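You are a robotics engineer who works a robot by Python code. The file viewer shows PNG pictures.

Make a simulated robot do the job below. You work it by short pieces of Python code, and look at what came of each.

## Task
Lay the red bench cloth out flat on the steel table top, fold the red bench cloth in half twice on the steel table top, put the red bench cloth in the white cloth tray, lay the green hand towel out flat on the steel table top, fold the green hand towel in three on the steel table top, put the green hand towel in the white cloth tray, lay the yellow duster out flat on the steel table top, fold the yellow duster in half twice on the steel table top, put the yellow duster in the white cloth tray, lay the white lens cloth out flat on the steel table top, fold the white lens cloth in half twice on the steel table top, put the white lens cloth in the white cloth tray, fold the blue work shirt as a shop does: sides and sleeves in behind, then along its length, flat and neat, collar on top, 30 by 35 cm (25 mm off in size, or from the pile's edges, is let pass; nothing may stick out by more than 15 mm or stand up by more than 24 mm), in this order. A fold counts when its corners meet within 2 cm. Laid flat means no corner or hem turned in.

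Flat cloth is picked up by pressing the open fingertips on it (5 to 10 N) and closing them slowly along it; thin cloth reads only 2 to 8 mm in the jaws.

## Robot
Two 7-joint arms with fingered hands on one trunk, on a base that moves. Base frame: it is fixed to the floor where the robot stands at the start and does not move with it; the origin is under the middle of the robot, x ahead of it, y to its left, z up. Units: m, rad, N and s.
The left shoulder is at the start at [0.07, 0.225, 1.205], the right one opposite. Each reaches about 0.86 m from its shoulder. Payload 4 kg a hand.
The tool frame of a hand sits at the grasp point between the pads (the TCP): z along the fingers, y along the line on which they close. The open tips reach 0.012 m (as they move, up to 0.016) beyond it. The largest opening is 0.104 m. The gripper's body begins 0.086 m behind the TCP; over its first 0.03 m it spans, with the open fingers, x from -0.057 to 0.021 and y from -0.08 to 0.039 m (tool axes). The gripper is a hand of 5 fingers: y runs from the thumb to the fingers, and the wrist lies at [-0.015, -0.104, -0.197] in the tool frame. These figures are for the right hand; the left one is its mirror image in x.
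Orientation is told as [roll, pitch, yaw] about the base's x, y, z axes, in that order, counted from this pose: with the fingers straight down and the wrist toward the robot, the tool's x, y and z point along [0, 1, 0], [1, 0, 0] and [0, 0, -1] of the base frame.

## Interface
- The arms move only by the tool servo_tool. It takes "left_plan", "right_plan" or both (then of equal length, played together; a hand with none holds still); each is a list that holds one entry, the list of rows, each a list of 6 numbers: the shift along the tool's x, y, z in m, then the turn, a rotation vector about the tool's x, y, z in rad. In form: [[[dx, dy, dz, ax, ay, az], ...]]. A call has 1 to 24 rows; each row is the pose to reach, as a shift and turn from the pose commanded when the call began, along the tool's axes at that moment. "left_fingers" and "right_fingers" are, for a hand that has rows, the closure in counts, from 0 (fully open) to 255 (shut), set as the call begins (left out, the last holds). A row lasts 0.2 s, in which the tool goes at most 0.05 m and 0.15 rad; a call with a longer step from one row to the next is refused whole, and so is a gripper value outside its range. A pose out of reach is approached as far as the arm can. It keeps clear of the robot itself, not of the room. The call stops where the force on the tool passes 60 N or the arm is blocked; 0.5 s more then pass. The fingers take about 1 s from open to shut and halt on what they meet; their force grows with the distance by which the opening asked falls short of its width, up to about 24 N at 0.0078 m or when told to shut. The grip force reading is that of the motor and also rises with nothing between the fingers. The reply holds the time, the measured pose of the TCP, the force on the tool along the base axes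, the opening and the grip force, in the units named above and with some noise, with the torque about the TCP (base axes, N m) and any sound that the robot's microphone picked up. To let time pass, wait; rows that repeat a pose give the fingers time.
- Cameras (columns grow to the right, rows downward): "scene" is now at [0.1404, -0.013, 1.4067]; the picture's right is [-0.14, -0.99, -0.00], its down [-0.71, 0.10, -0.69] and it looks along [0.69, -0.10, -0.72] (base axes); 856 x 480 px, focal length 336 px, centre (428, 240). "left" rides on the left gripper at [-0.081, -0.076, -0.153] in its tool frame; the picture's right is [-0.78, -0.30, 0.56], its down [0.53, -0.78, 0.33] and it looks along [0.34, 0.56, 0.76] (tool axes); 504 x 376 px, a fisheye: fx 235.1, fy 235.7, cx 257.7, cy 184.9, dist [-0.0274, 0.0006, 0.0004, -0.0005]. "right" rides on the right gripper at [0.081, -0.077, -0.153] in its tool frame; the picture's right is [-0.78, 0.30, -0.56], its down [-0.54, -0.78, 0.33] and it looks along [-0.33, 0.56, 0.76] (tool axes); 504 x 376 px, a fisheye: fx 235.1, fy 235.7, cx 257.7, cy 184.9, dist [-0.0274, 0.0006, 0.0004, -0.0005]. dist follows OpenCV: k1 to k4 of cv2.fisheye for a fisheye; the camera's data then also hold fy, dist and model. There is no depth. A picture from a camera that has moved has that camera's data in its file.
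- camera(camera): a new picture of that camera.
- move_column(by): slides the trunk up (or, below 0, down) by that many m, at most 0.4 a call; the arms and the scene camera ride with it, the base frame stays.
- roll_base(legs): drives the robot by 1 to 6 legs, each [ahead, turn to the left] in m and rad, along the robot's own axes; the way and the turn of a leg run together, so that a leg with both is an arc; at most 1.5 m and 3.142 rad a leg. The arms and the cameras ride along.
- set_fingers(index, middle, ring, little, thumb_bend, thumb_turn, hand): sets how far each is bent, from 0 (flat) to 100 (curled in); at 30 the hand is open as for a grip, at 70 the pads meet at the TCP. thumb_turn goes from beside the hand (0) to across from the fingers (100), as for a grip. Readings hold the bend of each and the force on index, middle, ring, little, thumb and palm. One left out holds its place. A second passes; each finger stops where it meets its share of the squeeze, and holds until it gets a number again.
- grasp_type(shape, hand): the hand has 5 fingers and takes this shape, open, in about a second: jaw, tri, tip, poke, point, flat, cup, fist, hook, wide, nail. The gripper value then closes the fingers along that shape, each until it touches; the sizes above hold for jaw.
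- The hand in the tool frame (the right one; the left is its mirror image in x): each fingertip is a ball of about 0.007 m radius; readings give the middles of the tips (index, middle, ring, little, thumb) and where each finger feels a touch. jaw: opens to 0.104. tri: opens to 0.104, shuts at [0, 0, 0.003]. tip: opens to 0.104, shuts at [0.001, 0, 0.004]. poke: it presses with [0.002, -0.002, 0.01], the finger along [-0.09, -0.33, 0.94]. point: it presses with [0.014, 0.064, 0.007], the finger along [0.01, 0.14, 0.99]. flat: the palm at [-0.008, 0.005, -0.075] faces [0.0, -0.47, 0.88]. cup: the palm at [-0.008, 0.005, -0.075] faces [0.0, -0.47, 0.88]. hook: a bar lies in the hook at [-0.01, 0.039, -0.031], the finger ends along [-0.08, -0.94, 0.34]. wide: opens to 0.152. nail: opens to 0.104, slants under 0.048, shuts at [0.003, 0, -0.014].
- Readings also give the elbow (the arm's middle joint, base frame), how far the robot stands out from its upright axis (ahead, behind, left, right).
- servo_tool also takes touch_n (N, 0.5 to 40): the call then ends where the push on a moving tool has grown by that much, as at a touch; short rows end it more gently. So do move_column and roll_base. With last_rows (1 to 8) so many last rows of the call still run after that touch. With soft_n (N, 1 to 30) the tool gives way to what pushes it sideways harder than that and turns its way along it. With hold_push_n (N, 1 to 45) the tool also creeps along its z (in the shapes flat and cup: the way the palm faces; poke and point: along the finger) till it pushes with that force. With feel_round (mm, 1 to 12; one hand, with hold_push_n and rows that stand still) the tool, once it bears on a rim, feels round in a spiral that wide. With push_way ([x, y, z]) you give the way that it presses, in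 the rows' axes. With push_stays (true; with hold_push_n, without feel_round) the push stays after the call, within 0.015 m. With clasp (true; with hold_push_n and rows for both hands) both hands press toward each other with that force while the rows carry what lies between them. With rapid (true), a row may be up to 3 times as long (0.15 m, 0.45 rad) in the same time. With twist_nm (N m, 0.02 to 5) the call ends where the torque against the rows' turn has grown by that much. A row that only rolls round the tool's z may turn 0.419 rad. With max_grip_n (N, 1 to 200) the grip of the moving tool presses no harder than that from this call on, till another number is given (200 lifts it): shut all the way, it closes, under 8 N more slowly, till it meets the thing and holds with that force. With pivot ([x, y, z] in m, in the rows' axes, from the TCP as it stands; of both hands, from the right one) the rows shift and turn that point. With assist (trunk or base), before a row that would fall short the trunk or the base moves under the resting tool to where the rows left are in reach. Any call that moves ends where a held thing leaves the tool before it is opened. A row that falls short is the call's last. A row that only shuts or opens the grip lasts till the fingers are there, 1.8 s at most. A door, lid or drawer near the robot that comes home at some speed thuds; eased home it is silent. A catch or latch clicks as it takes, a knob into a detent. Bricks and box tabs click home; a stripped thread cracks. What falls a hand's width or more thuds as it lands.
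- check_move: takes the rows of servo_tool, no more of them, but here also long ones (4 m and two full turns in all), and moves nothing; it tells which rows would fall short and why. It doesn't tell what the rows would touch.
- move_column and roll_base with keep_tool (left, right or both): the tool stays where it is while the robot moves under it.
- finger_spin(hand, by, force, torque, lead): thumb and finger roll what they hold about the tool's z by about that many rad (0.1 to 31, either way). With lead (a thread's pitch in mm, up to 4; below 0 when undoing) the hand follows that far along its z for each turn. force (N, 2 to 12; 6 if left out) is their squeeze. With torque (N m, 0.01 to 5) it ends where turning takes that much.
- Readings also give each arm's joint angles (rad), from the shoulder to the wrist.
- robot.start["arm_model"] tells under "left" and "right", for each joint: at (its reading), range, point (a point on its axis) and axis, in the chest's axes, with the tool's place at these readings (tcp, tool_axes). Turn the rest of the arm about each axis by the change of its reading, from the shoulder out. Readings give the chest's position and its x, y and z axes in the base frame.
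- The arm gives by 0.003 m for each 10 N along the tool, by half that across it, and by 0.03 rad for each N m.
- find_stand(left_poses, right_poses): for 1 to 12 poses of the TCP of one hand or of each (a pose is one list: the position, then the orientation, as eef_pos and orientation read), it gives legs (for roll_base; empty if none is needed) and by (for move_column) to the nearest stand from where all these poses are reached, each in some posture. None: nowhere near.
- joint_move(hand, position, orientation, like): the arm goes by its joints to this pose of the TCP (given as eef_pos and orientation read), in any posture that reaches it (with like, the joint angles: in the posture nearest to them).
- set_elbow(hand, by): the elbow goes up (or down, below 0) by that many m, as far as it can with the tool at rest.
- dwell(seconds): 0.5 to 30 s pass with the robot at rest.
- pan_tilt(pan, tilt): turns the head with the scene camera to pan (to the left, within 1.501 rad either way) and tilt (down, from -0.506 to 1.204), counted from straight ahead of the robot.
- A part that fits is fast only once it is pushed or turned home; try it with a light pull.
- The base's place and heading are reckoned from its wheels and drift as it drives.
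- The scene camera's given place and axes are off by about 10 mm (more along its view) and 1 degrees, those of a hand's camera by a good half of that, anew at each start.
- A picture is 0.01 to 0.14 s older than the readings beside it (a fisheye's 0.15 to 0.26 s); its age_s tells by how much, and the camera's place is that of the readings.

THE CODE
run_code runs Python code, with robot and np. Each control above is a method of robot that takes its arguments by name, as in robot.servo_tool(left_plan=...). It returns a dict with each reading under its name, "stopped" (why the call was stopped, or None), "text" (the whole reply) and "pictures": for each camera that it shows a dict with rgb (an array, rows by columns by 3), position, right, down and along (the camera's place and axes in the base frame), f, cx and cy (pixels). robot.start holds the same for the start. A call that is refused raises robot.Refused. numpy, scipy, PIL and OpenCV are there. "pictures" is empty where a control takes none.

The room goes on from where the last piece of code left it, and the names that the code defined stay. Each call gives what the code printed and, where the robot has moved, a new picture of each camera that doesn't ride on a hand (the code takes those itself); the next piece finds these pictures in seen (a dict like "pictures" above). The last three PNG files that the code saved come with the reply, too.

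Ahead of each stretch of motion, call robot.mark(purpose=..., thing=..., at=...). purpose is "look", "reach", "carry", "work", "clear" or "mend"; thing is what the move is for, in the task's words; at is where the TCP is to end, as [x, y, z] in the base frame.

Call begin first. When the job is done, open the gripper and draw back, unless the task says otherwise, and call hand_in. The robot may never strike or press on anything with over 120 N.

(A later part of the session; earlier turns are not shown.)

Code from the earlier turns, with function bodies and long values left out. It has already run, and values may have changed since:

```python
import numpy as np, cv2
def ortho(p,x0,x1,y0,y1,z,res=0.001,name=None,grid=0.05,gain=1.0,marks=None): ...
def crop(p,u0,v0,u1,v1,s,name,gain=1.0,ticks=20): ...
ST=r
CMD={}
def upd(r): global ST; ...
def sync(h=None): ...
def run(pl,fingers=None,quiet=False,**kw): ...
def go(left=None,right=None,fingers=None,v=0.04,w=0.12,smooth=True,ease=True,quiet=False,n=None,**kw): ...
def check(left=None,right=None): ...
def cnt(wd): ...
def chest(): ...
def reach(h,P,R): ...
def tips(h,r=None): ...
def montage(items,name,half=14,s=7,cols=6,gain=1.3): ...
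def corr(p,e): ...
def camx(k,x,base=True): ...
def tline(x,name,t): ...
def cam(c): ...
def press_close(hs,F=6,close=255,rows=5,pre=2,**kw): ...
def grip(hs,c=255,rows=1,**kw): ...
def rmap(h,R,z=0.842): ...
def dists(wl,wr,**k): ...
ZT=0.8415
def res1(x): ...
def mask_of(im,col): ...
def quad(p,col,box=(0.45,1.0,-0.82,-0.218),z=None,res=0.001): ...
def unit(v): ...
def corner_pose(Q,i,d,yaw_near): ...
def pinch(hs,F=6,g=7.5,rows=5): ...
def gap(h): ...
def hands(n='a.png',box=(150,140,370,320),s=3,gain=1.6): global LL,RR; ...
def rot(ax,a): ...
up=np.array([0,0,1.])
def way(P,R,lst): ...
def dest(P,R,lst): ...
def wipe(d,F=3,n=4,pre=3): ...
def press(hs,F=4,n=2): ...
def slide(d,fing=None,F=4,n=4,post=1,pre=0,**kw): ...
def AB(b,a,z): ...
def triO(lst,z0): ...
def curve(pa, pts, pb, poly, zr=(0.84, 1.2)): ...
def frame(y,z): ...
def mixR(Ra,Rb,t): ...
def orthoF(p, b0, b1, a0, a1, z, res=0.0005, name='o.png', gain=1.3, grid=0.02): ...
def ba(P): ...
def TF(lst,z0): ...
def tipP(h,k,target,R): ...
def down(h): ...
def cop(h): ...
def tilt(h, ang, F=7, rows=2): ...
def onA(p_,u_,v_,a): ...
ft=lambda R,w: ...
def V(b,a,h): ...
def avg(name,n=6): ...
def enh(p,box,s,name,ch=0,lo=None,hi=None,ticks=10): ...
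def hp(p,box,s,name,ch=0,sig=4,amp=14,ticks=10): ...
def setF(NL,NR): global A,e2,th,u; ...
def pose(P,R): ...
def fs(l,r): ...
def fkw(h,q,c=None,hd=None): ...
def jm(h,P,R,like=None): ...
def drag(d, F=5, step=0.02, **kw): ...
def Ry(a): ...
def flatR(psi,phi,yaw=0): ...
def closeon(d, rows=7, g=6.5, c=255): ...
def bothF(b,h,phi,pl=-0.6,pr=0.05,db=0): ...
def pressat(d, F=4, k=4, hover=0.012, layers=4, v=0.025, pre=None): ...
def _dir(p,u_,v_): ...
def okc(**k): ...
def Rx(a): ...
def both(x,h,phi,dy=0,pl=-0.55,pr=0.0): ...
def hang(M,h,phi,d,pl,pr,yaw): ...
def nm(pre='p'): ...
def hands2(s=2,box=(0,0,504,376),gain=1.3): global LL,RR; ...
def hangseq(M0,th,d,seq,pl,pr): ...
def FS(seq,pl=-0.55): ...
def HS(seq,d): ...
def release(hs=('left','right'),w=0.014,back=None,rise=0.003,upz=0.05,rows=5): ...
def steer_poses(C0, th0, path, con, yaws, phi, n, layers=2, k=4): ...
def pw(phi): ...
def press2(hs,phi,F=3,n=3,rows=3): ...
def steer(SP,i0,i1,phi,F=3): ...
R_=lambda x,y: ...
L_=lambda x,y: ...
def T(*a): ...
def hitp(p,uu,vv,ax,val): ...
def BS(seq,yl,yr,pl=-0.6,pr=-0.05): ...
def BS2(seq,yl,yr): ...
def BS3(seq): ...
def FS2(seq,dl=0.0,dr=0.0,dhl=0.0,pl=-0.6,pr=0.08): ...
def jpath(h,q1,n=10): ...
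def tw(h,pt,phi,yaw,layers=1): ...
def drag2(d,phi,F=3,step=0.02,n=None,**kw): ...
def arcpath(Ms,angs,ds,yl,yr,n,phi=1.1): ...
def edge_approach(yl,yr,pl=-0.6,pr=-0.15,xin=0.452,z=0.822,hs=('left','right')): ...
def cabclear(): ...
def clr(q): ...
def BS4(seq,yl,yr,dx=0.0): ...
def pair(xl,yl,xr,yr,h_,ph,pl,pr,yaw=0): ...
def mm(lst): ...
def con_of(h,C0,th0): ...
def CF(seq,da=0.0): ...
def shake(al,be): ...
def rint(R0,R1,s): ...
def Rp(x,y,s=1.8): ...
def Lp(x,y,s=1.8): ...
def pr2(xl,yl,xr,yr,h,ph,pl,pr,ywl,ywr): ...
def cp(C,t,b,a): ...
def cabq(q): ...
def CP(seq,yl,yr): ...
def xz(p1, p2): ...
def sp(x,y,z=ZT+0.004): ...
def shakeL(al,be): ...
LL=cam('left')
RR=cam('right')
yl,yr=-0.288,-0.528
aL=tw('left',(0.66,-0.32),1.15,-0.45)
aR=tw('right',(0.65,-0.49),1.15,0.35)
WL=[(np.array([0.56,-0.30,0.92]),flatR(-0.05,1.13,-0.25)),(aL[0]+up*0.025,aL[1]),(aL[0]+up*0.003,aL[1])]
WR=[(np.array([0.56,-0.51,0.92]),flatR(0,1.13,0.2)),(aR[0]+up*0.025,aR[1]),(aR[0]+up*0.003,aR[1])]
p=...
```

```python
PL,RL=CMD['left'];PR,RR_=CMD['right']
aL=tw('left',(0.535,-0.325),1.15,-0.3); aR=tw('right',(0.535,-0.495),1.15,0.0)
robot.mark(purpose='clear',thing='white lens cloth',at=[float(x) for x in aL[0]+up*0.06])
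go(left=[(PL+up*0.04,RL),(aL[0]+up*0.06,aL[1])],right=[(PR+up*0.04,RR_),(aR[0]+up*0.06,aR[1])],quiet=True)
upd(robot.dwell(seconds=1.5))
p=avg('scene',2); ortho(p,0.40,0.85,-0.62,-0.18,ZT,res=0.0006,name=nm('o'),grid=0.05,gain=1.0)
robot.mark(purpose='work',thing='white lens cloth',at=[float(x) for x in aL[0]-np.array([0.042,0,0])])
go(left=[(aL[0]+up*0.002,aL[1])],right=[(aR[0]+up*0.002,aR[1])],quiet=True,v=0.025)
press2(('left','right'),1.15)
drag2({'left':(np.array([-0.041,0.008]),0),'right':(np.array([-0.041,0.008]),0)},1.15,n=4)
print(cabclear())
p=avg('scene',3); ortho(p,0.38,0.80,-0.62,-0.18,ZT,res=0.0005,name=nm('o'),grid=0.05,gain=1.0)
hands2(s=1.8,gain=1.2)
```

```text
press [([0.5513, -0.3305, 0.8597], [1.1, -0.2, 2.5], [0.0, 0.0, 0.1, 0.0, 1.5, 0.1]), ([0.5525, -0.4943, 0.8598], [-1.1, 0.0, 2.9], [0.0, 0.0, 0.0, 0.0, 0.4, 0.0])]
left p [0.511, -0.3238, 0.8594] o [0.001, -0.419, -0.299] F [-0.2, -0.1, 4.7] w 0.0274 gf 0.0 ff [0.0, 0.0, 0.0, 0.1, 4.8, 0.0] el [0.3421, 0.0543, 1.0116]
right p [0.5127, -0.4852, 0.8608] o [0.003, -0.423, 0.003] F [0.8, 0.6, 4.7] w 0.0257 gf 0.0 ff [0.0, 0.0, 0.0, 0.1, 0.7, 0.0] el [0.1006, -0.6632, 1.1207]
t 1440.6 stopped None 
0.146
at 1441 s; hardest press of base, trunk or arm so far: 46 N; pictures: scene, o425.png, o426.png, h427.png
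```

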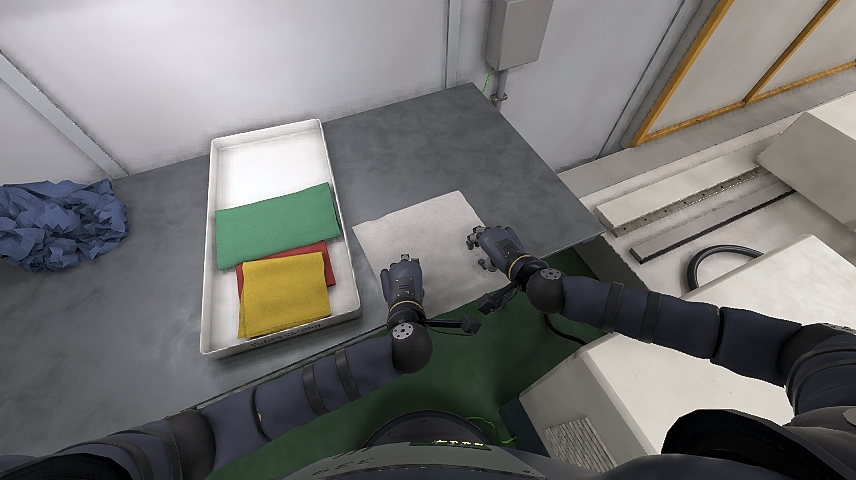

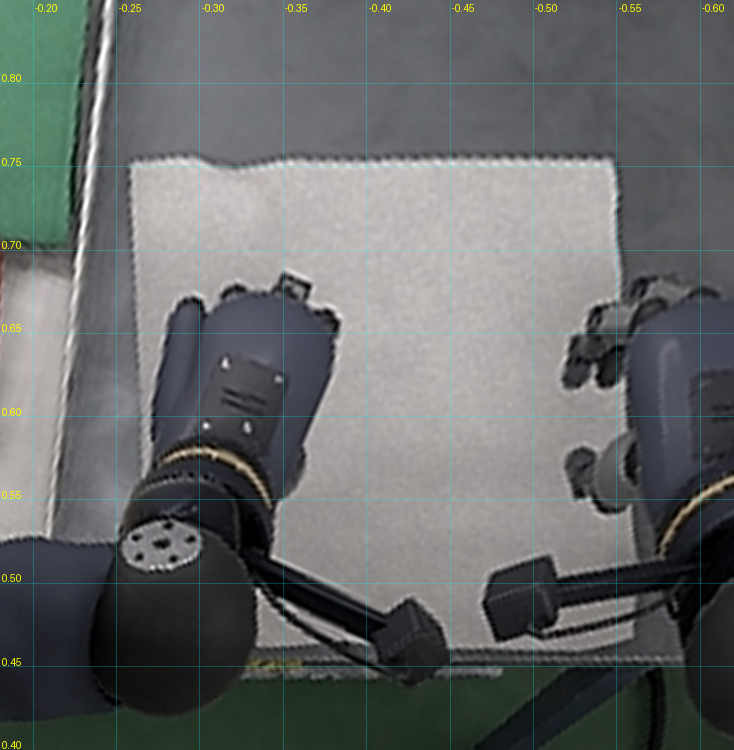

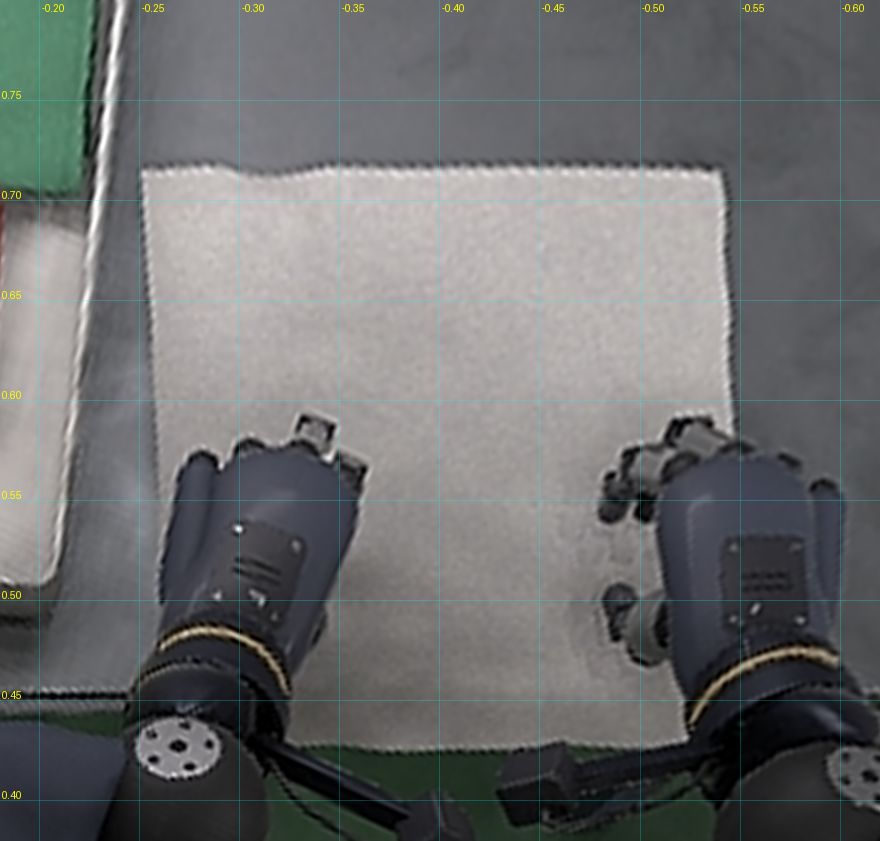

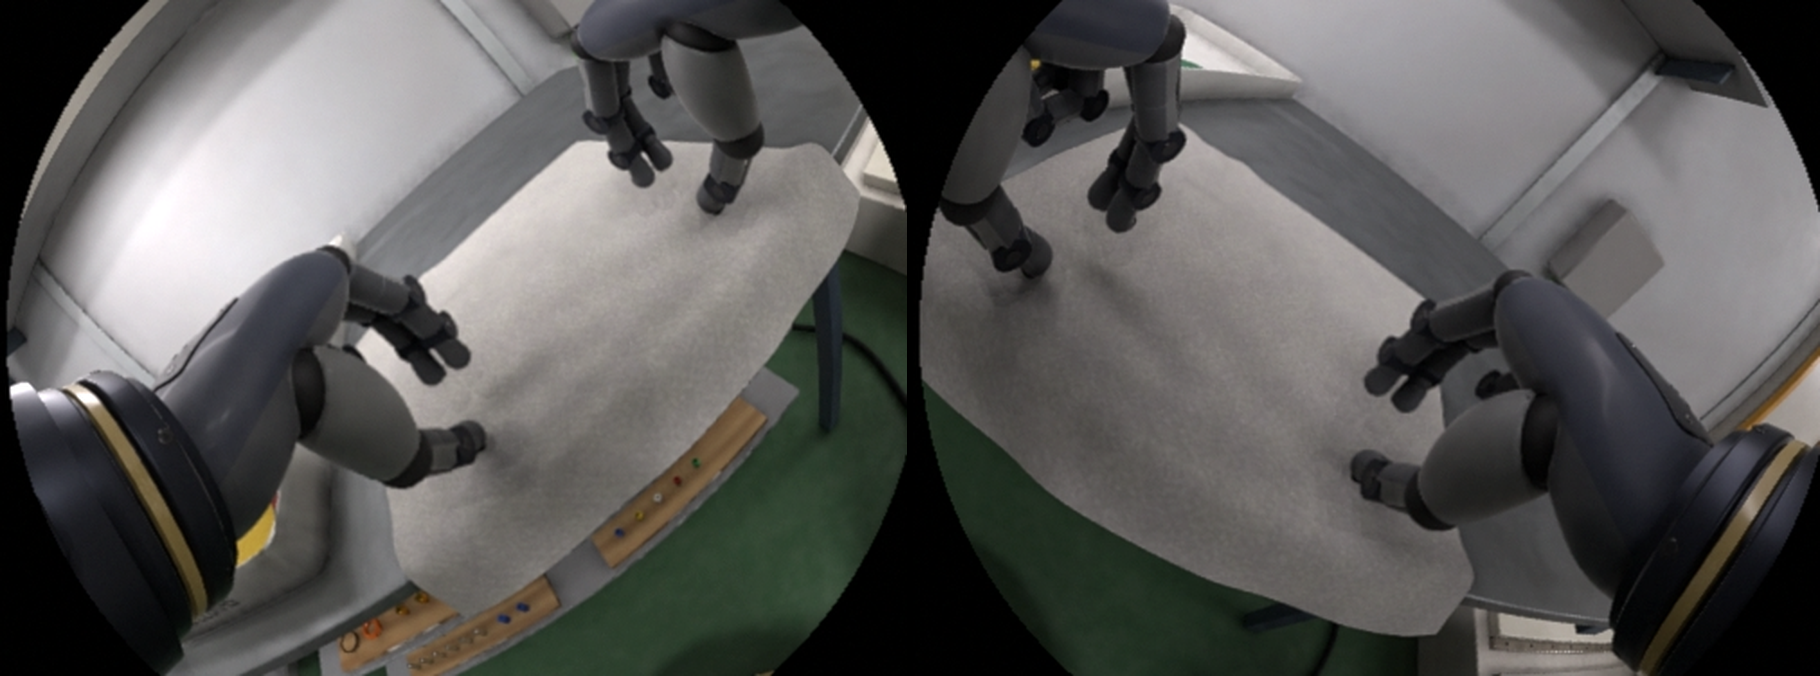

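```python
yl,yr=-0.286,-0.526
EA=edge_approach(yl,yr,pl=-0.6,pr=-0.45,xin=0.452,z=0.824)
print(okc(left=EA['left'],right=EA['right']))
robot.mark(purpose='reach',thing='white lens cloth corners',at=[0.44,yl,0.848])
go(left=EA['left'][:1],right=EA['right'][:1],quiet=True)
go(left=EA['left'][1:2],right=EA['right'][1:2],fingers={'left':cnt(0.06),'right':cnt(0.06)})
print(cabclear())
```

```text
True
left p [0.4282, -0.2905, 0.9146] o [-0.333, -0.824, -0.249] F [0.0, 0.4, -1.2] w 0.0577 gf 0.1 ff [0.0, 0.0, 0.0, 0.0, 0.1, 0.0] el [0.3123, 0.1374, 1.0247]
right p [0.4332, -0.5065, 0.9133] o [-0.363, -0.766, 0.001] F [-0.3, -0.5, -0.1] w 0.058 gf 0.0 ff [0.1, 0.0, 0.0, 0.0, 0.0, 0.0] el [0.029, -0.6494, 1.1068]
t 1444.0 stopped None 
0.119
at 1444 s; hardest press of base, trunk or arm so far: 46 N; pictures: scene
```

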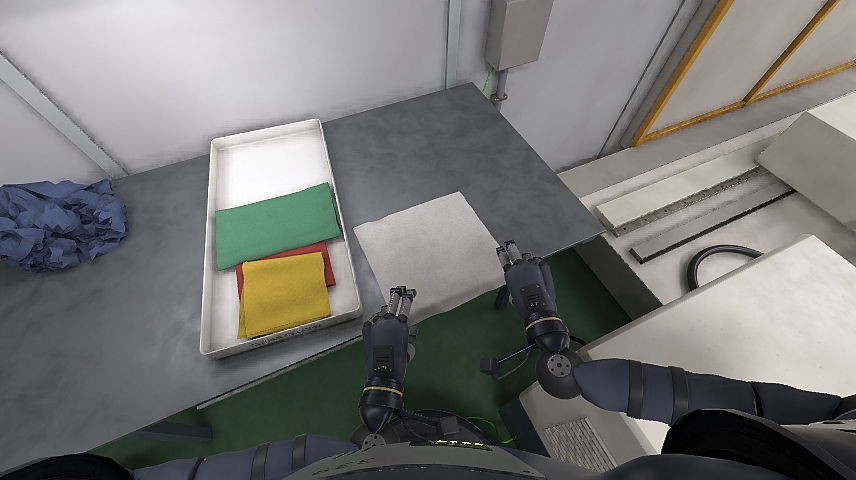

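```python
go(left=[(np.array([0.392,yl+0.010,0.888]),flatR(-0.52,0.5,-0.08))],right=[(np.array([0.39,yr+0.016,0.892]),flatR(-0.45,0.5,0.0))])
print(cabclear())
if ST['right_elbow'][1]<-0.5:
    upd(robot.set_elbow(hand='right',by=-0.08)); sync(); print(ST['right_elbow'],cabclear())
```

```text
left p [0.3907, -0.2754, 0.8869] o [-0.528, -1.075, -0.072] F [-0.7, 0.4, 0.9] w 0.0577 gf 0.1 ff [0.1, 0.0, 0.0, 0.1, 0.1, 0.1] el [0.2855, 0.1151, 1.0154]
right p [0.3897, -0.5108, 0.8912] o [-0.451, -1.066, 0.0] F [0.0, -0.2, -0.8] w 0.0583 gf 0.0 ff [0.0, 0.0, 0.0, 0.0, 0.0, 0.0] el [0.0113, -0.6178, 1.0798]
t 1446.1 stopped None 
0.073
[-0.0903, -0.4377, 1.0467] 0.08
at 1448 s; hardest press of base, trunk or arm so far: 46 N; pictures: scene
```

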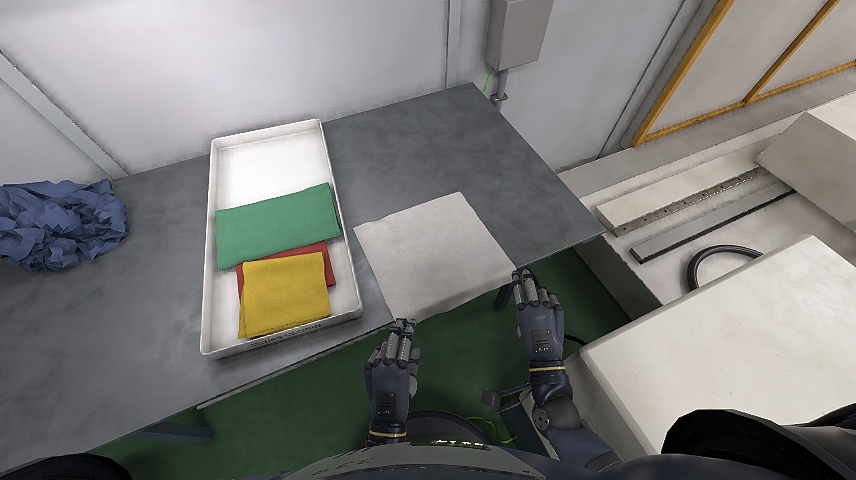

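```python
go(left=EA['left'][3:4],right=EA['right'][3:4],v=0.025)
print(cabclear())
hands2(s=1.8,gain=1.4)
p=avg('scene',2); ortho(p,0.38,0.80,-0.62,-0.18,ZT,res=0.0005,name=nm('o'),grid=0.05,gain=1.0)
```

```text
left p [0.3875, -0.2703, 0.8303] o [-0.599, -1.365, 0.004] F [0.0, 0.3, 0.4] w 0.0577 gf 0.0 ff [0.1, 0.0, 0.0, 0.0, 0.1, 0.0] el [0.2684, 0.0421, 1.0001]
right p [0.3833, -0.5156, 0.8279] o [-0.411, -1.37, -0.041] F [-0.5, 0.6, -0.1] w 0.0583 gf 0.0 ff [0.0, 0.0, 0.0, 0.0, 0.0, 0.0] el [-0.0029, -0.4723, 1.0145]
t 1449.5 stopped None 
0.074
at 1450 s; hardest press of base, trunk or arm so far: 46 N; pictures: scene, h428.png, o429.png
```

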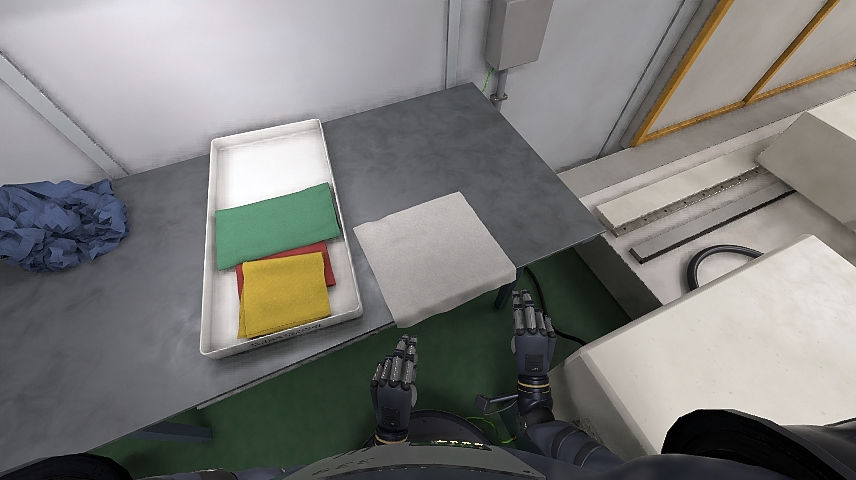

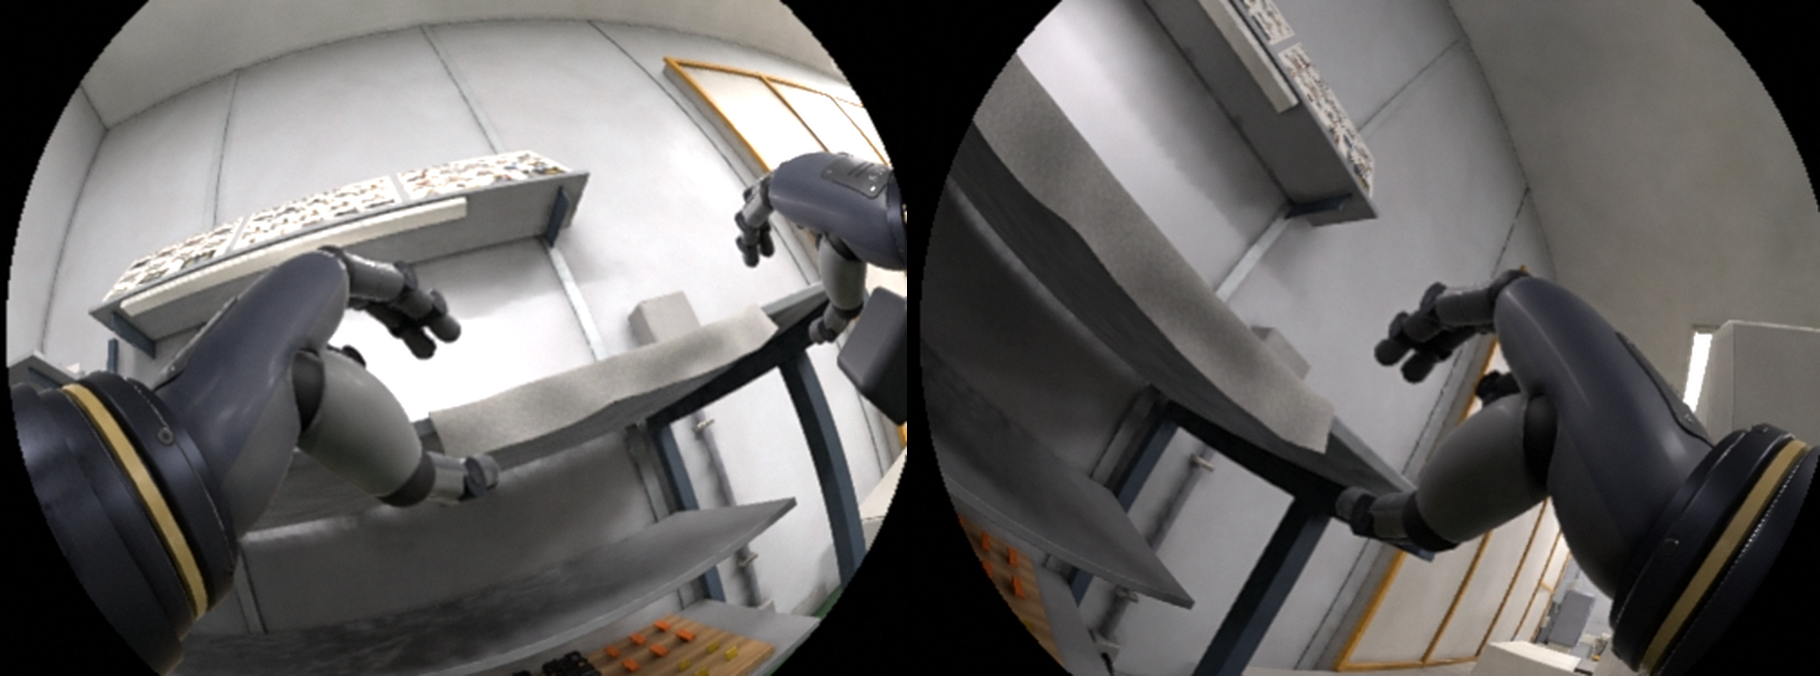

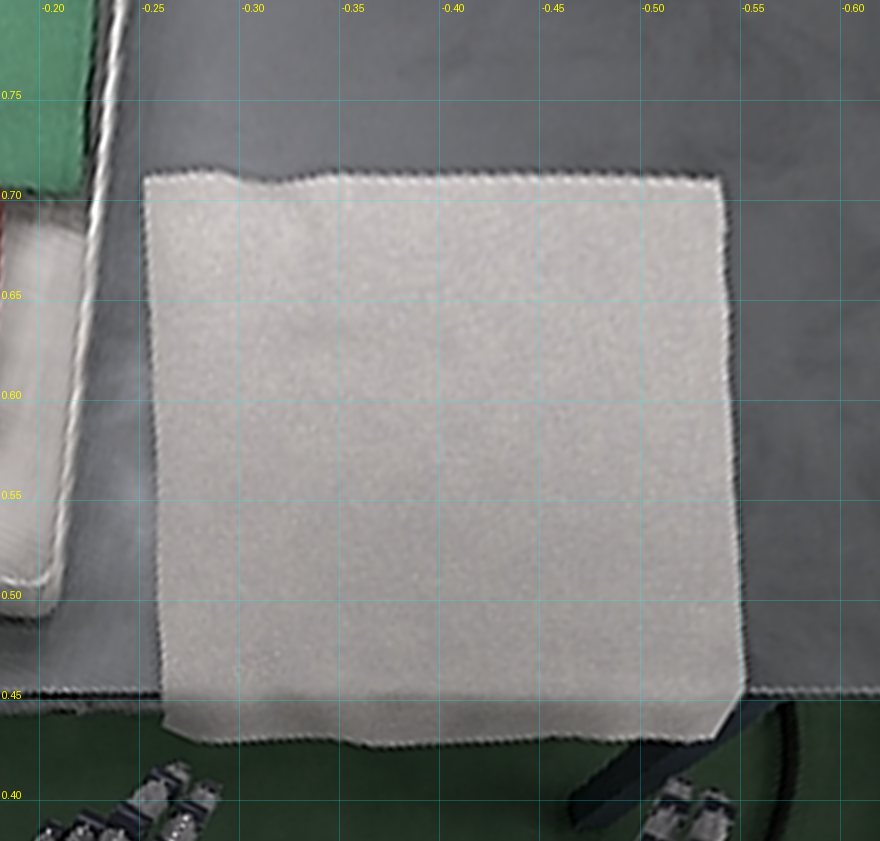

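```python
crop(p,385,305,425,340,14,nm('c'),gain=1.2,ticks=10); crop(p,495,255,530,290,14,nm('c'),gain=1.2,ticks=10)
print(T(Lp(443,456),(p,398,326.5)), T(Rp(1326,452),(p,516,279)), T(Rp(1326,452),Lp(778,330)))
print(T(Lp(480,453),(p,405,327)))
print(tips('left'),tips('right'))
```

```text
[ 0.4484 -0.2627  0.8115] [0.0025, 0.0025]
[ 0.4403 -0.5512  0.8132] [0.0002, 0.0002]
[ 0.4367 -0.5448  0.8104] [0.0026, 0.0026]
[ 0.4484 -0.2627  0.8115] [ 0.4403 -0.5512  0.8132] [ 0.4367 -0.5448  0.8104]
[ 0.443 -0.28   0.806] [0.0013, 0.0013]
[ 0.443 -0.28   0.806]
[[ 0.3934 -0.2795  0.8662]
 [ 0.4023 -0.2659  0.8646]
 [ 0.3559 -0.2184  0.8298]
 [ 0.3577 -0.2061  0.828 ]
 [ 0.3811 -0.272   0.7923]] [[ 0.3979 -0.5109  0.8635]
 [ 0.3913 -0.5247  0.864 ]
 [ 0.3217 -0.5138  0.834 ]
 [ 0.3122 -0.521   0.8348]
 [ 0.3779 -0.5164  0.7898]]
at 1450 s; hardest press of base, trunk or arm so far: 46 N; pictures: c430.png, c431.png
```

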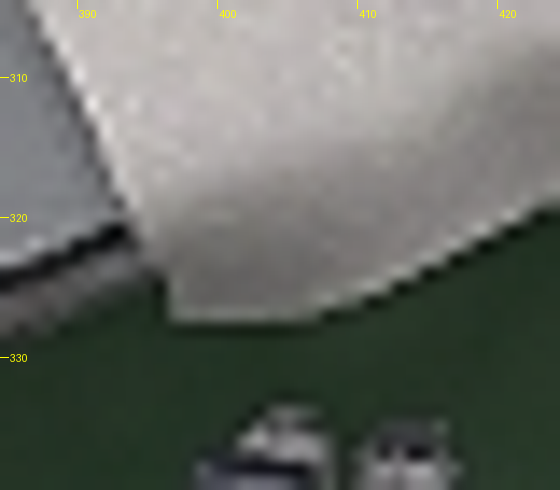

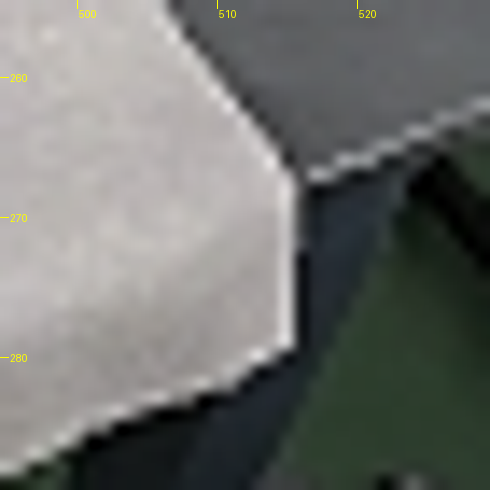

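```python
crop(RR,130,170,300,310,6,nm('c'),gain=2.2,ticks=10)
crop(LL,215,195,345,290,8,nm('c'),gain=1.6,ticks=10)
for q in [Rp(1130,358),Rp(1250,452),Rp(1350,432),Rp(1030,252)]:
    print(hitp(*q,0,0.453))
for q in [Lp(540,456),Lp(620,430),Lp(425,420)]:
    print(hitp(*q,0,0.453))
```

```text
[ 0.453  -0.4291  0.7895]
[ 0.453  -0.5135  0.789 ]
[ 0.453  -0.5753  0.8368]
[ 0.453  -0.3642  0.7923]
[ 0.453  -0.3171  0.7936]
[ 0.453  -0.3741  0.7909]
[ 0.453  -0.2561  0.8367]
at 1450 s; hardest press of base, trunk or arm so far: 46 N; pictures: c432.png, c433.png
```

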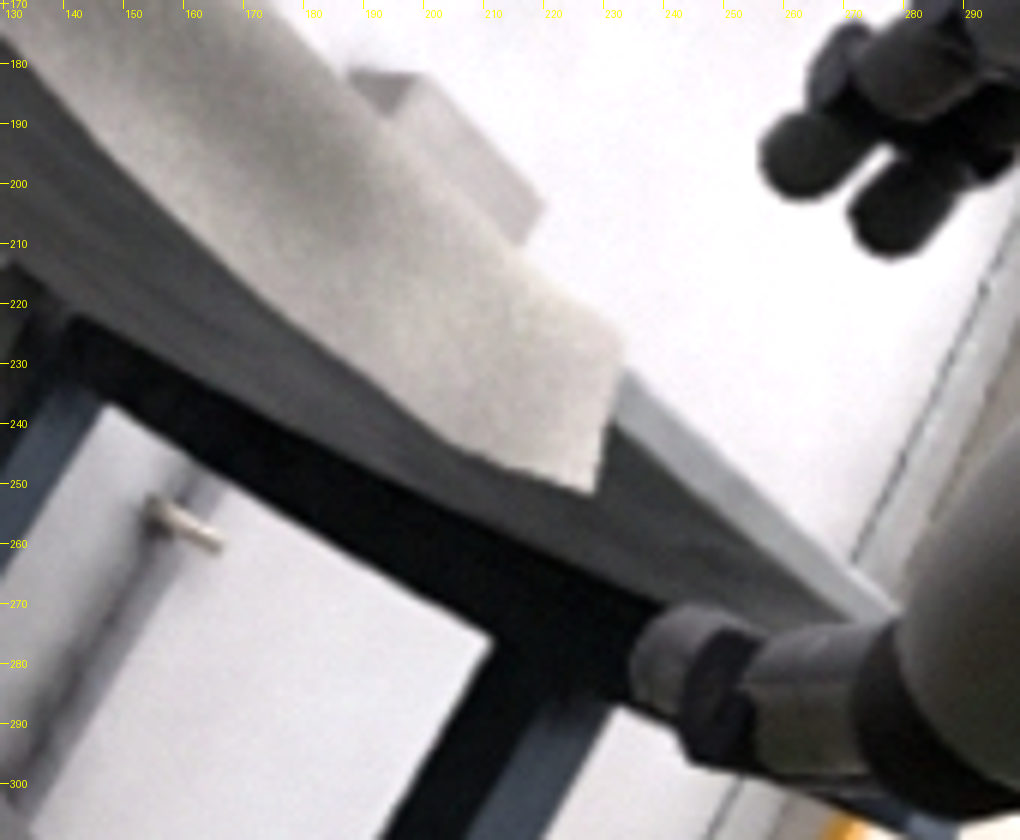

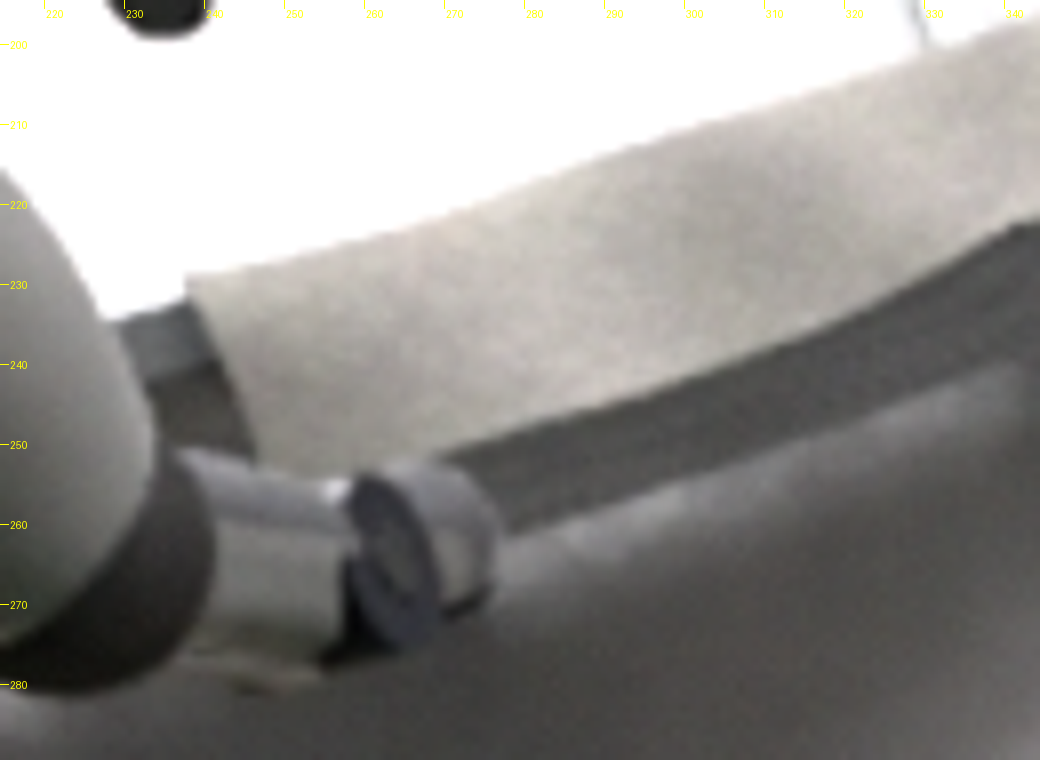

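```python
yl,yr=-0.284,-0.528
Rl=flatR(-0.6,0.2); Rr=flatR(-0.45,0.2)
go(left=[(np.array([0.463,yl,0.826]),Rl)],right=[(np.array([0.462,yr,0.826]),Rr)],v=0.025,quiet=True)
print(cabclear(),tips('left')[4],tips('right')[4])
go(left=[(np.array([0.459,yl,0.836]),Rl),(np.array([0.441,yl,0.843]),Rl)],right=[(np.array([0.458,yr,0.836]),Rr),(np.array([0.440,yr,0.843]),Rr)],fingers={'left':cnt(0.028),'right':cnt(0.028)},n=7)
print(cabclear(),tips('left')[4],tips('right')[4])
hands2(s=3,box=(150,150,380,330),gain=1.5)
```

```text
0.064 [ 0.4519 -0.2869  0.7878] [ 0.458  -0.5287  0.7864]
left p [0.442, -0.286, 0.8439] o [-0.593, -1.369, -0.008] F [1.1, 0.3, 0.2] w 0.0312 gf 0.0 ff [0.1, 0.0, 0.0, 0.0, 0.1, 0.0] el [0.2987, 0.0462, 0.9996]
right p [0.4403, -0.5268, 0.8405] o [-0.409, -1.368, -0.042] F [-0.9, 0.0, 0.6] w 0.0276 gf 0.0 ff [0.0, 0.0, 0.1, 0.0, 0.0, 0.1] el [0.0358, -0.4896, 1.0045]
t 1454.2 stopped None 
0.061 [ 0.4395 -0.2872  0.822 ] [ 0.4389 -0.5283  0.819 ]
at 1454 s; hardest press of base, trunk or arm so far: 46 N; pictures: scene, h434.png
```

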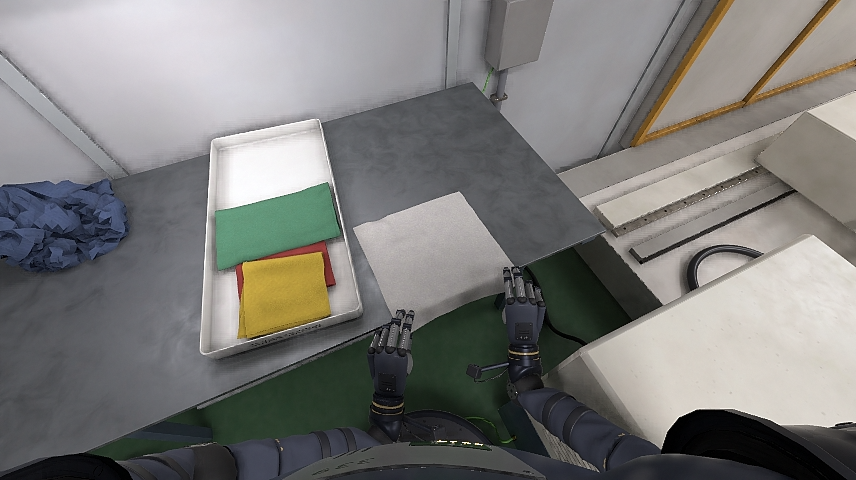

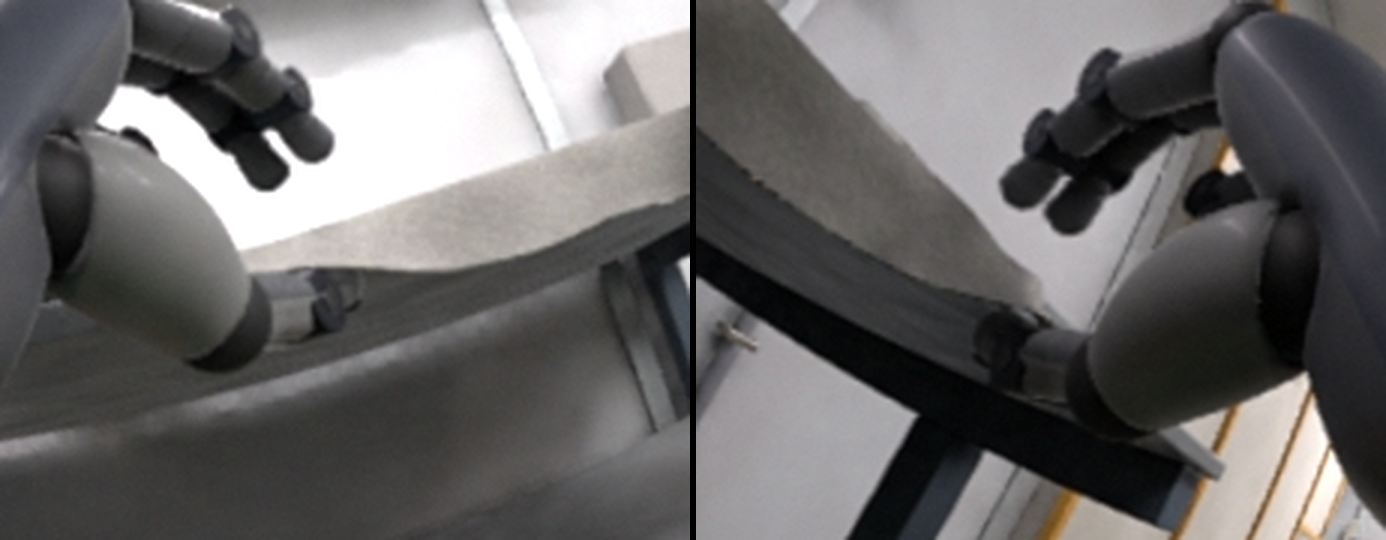

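```python
closeon({'left':[(0.435,yl,0.851)],'right':[(0.435,yr+0.002,0.851)]},rows=8,g=5.5)
print(cabclear())
hands2(s=3,box=(150,150,380,330),gain=1.5)
p=avg('scene',2); ortho(p,0.38,0.80,-0.62,-0.18,ZT,res=0.0005,name=nm('o'),grid=0.05,gain=1.0)
```

```text
left p [0.4361, -0.2856, 0.8492] o [-0.593, -1.37, -0.005] F [-0.6, -0.4, -0.3] w 0.0 gf 5.1 ff [0.0, 0.1, 0.1, 0.0, 0.0, 0.0] el [0.3014, 0.0501, 1.0017]
right p [0.4351, -0.5245, 0.8485] o [-0.413, -1.37, -0.039] F [0.1, -0.1, -0.1] w 0.0 gf 5.3 ff [0.0, 0.1, 0.0, 0.0, 0.0, 0.0] el [0.0276, -0.4915, 1.0107]
t 1456.3 stopped None 
left gap [0.0163, 0.0166]
right gap [0.0136, 0.0178]
0.061
at 1457 s; hardest press of base, trunk or arm so far: 46 N; pictures: scene, h435.png, o436.png
```

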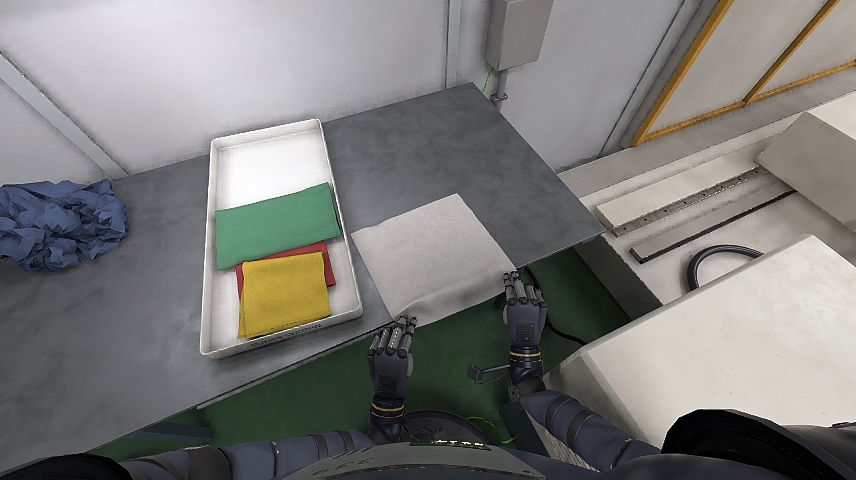

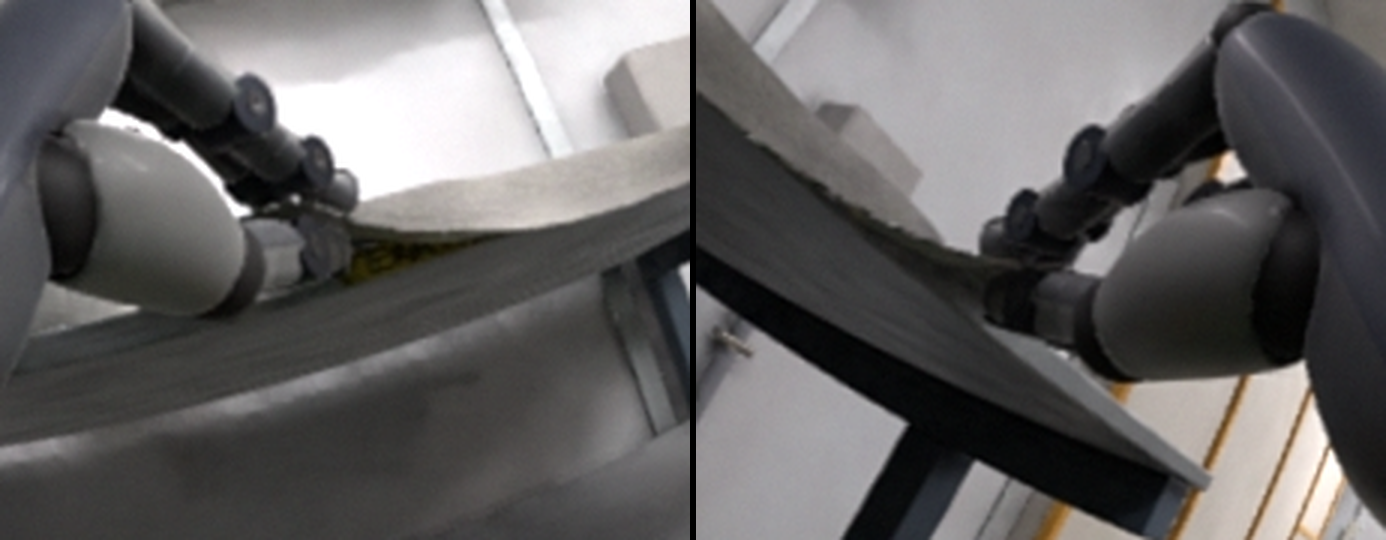

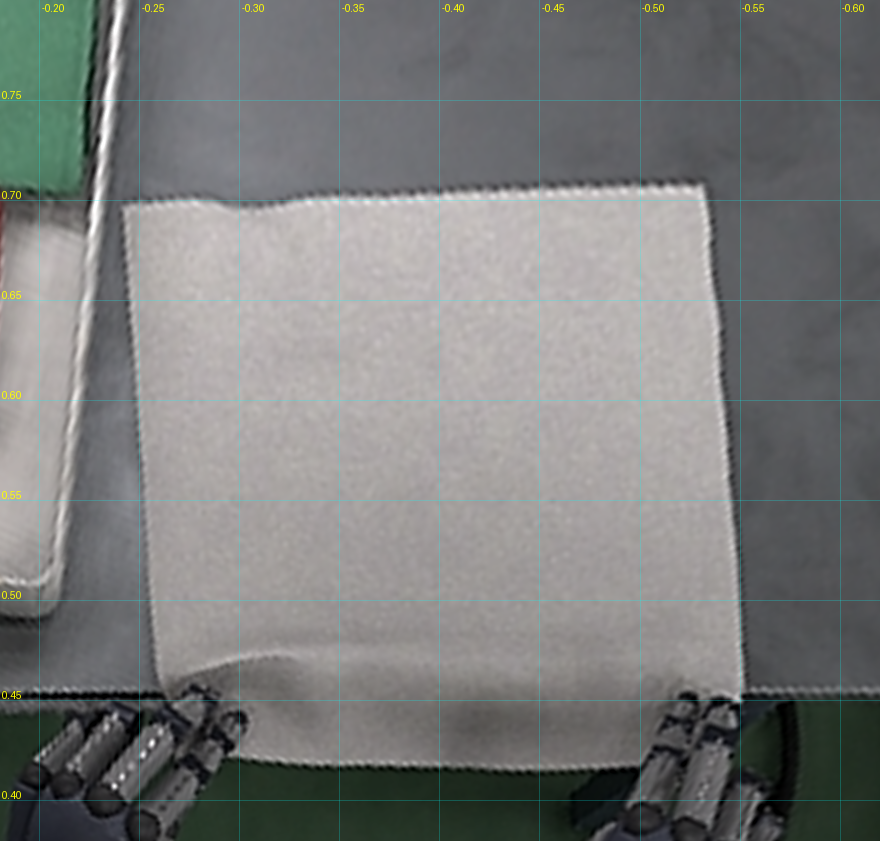

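```python
robot.mark(purpose='work',thing='white lens cloth',at=[0.675,-0.265,ZT+0.025])
def CQ(seq): # (xl,yl,xr,yr,h,phi,pl,pr)
    return [(np.array([s[0],s[1],ZT+s[4]]),flatR(s[6],s[5])) for s in seq],[(np.array([s[2],s[3],ZT+s[4]]),flatR(s[7],s[5])) for s in seq]
WL,WR=CQ([(0.455,-0.283,0.457,-0.522,0.058,0.4,-0.58,-0.45)])
go(left=WL,right=WR,v=0.025,quiet=True); print(cabclear(),ST['right_elbow'],ST['right_force'])
WL,WR=CQ([(0.492,-0.280,0.496,-0.519,0.10,0.72,-0.55,-0.42)])
go(left=WL,right=WR,v=0.025,quiet=True); print(cabclear(),ST['right_elbow'],ST['right_force'],gap('left'),gap('right'))
hands2(s=1.8,gain=1.3)
```

```text
0.077 [-0.0179, -0.5058, 1.0262] [-0.1, 0.6, -0.1]
0.137 [-0.0221, -0.43, 1.0131] [-0.2, -0.4, 0.2] [0.013, 0.0146] [0.0129, 0.0169]
at 1460 s; hardest press of base, trunk or arm so far: 46 N; pictures: scene, h437.png
```

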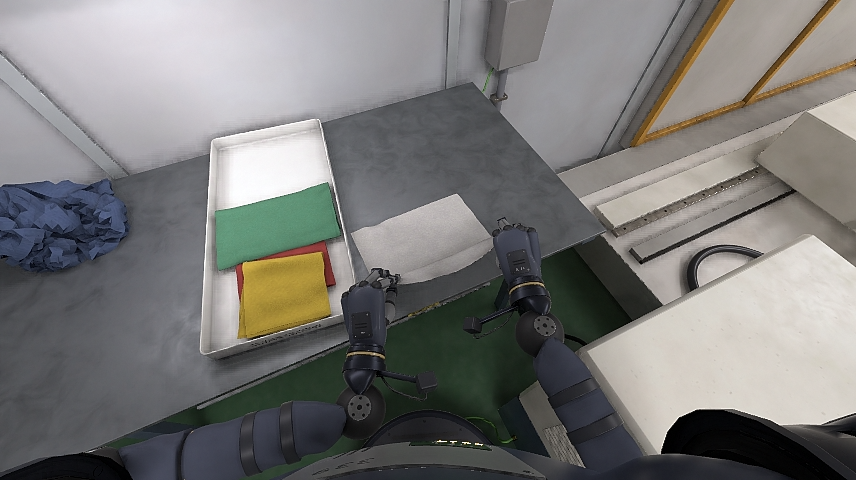

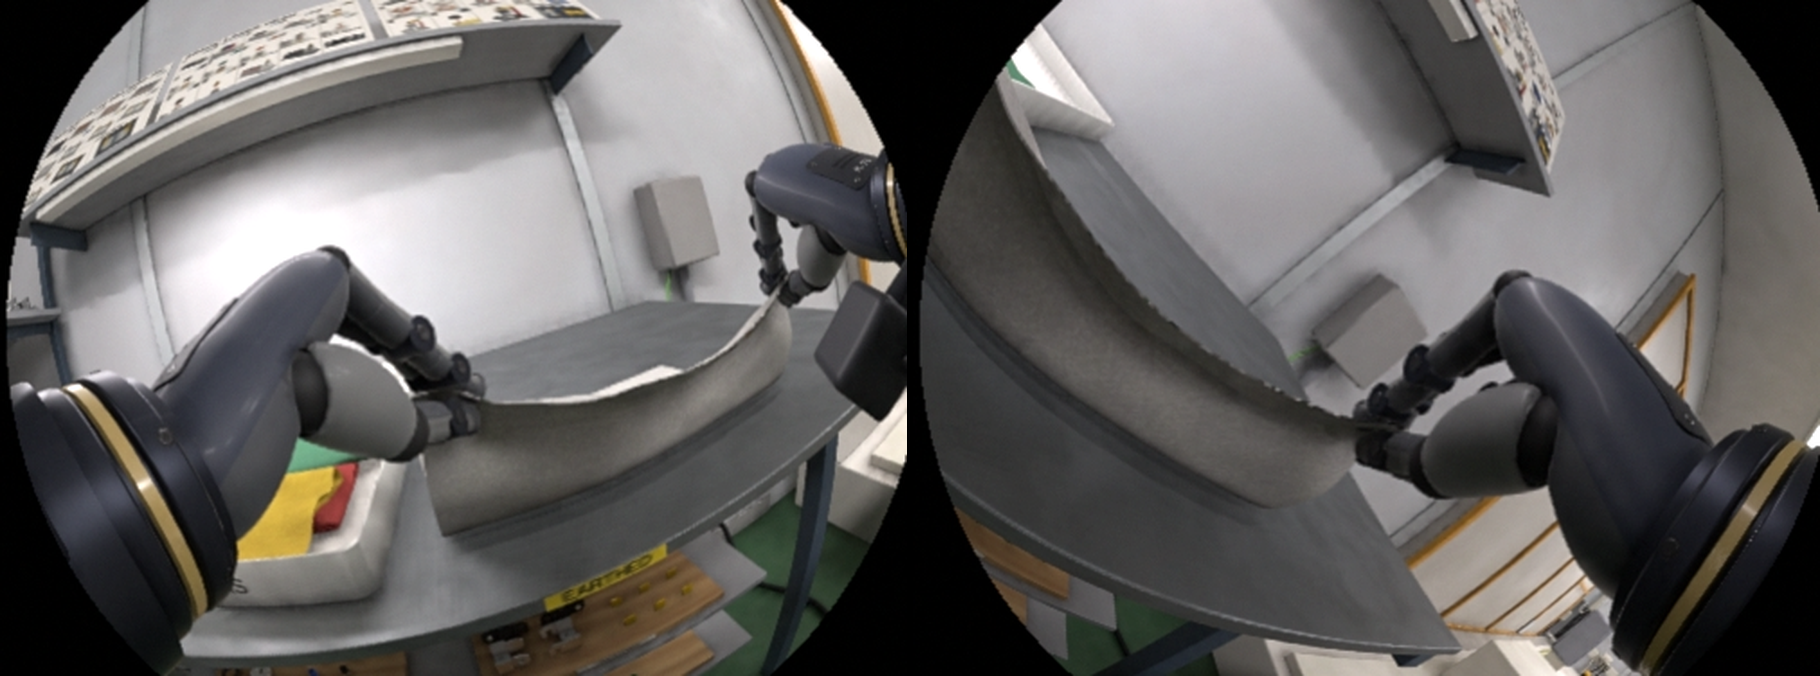

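```python
WL,WR=CQ([(0.555,-0.275,0.562,-0.515,0.122,1.1,-0.5,-0.36),(0.620,-0.269,0.630,-0.509,0.098,1.45,-0.46,-0.3),(0.650,-0.266,0.661,-0.506,0.055,1.66,-0.42,-0.27)])
if okc(left=WL,right=WR):
    go(left=WL,right=WR,v=0.025); print(cabclear(),gap('left'),gap('right'))
    hands2(s=1.8,gain=1.2)
    p=avg('scene',2); ortho(p,0.45,0.80,-0.62,-0.18,ZT,res=0.0005,name=nm('o'),grid=0.05,gain=1.0)
else: check(left=WL,right=WR)
```

```text
left p [0.6505, -0.2654, 0.8992] o [-0.422, 0.091, -0.004] F [0.6, -0.1, 0.2] w 0.0 gf 5.3 ff [0.0, 0.0, 0.1, 0.0, 0.0, 0.0] el [0.4485, 0.1193, 1.093]
right p [0.6625, -0.5046, 0.8986] o [-0.274, 0.09, -0.002] F [0.4, -0.6, -0.1] w 0.0 gf 5.7 ff [0.0, 0.1, 0.0, 0.1, 0.1, 0.0] el [0.2711, -0.5237, 1.0793]
t 1462.7 stopped None 
0.204 [0.0141, 0.0146] [0.0136, 0.0169]
at 1463 s; hardest press of base, trunk or arm so far: 46 N; pictures: scene, h438.png, o439.png
```

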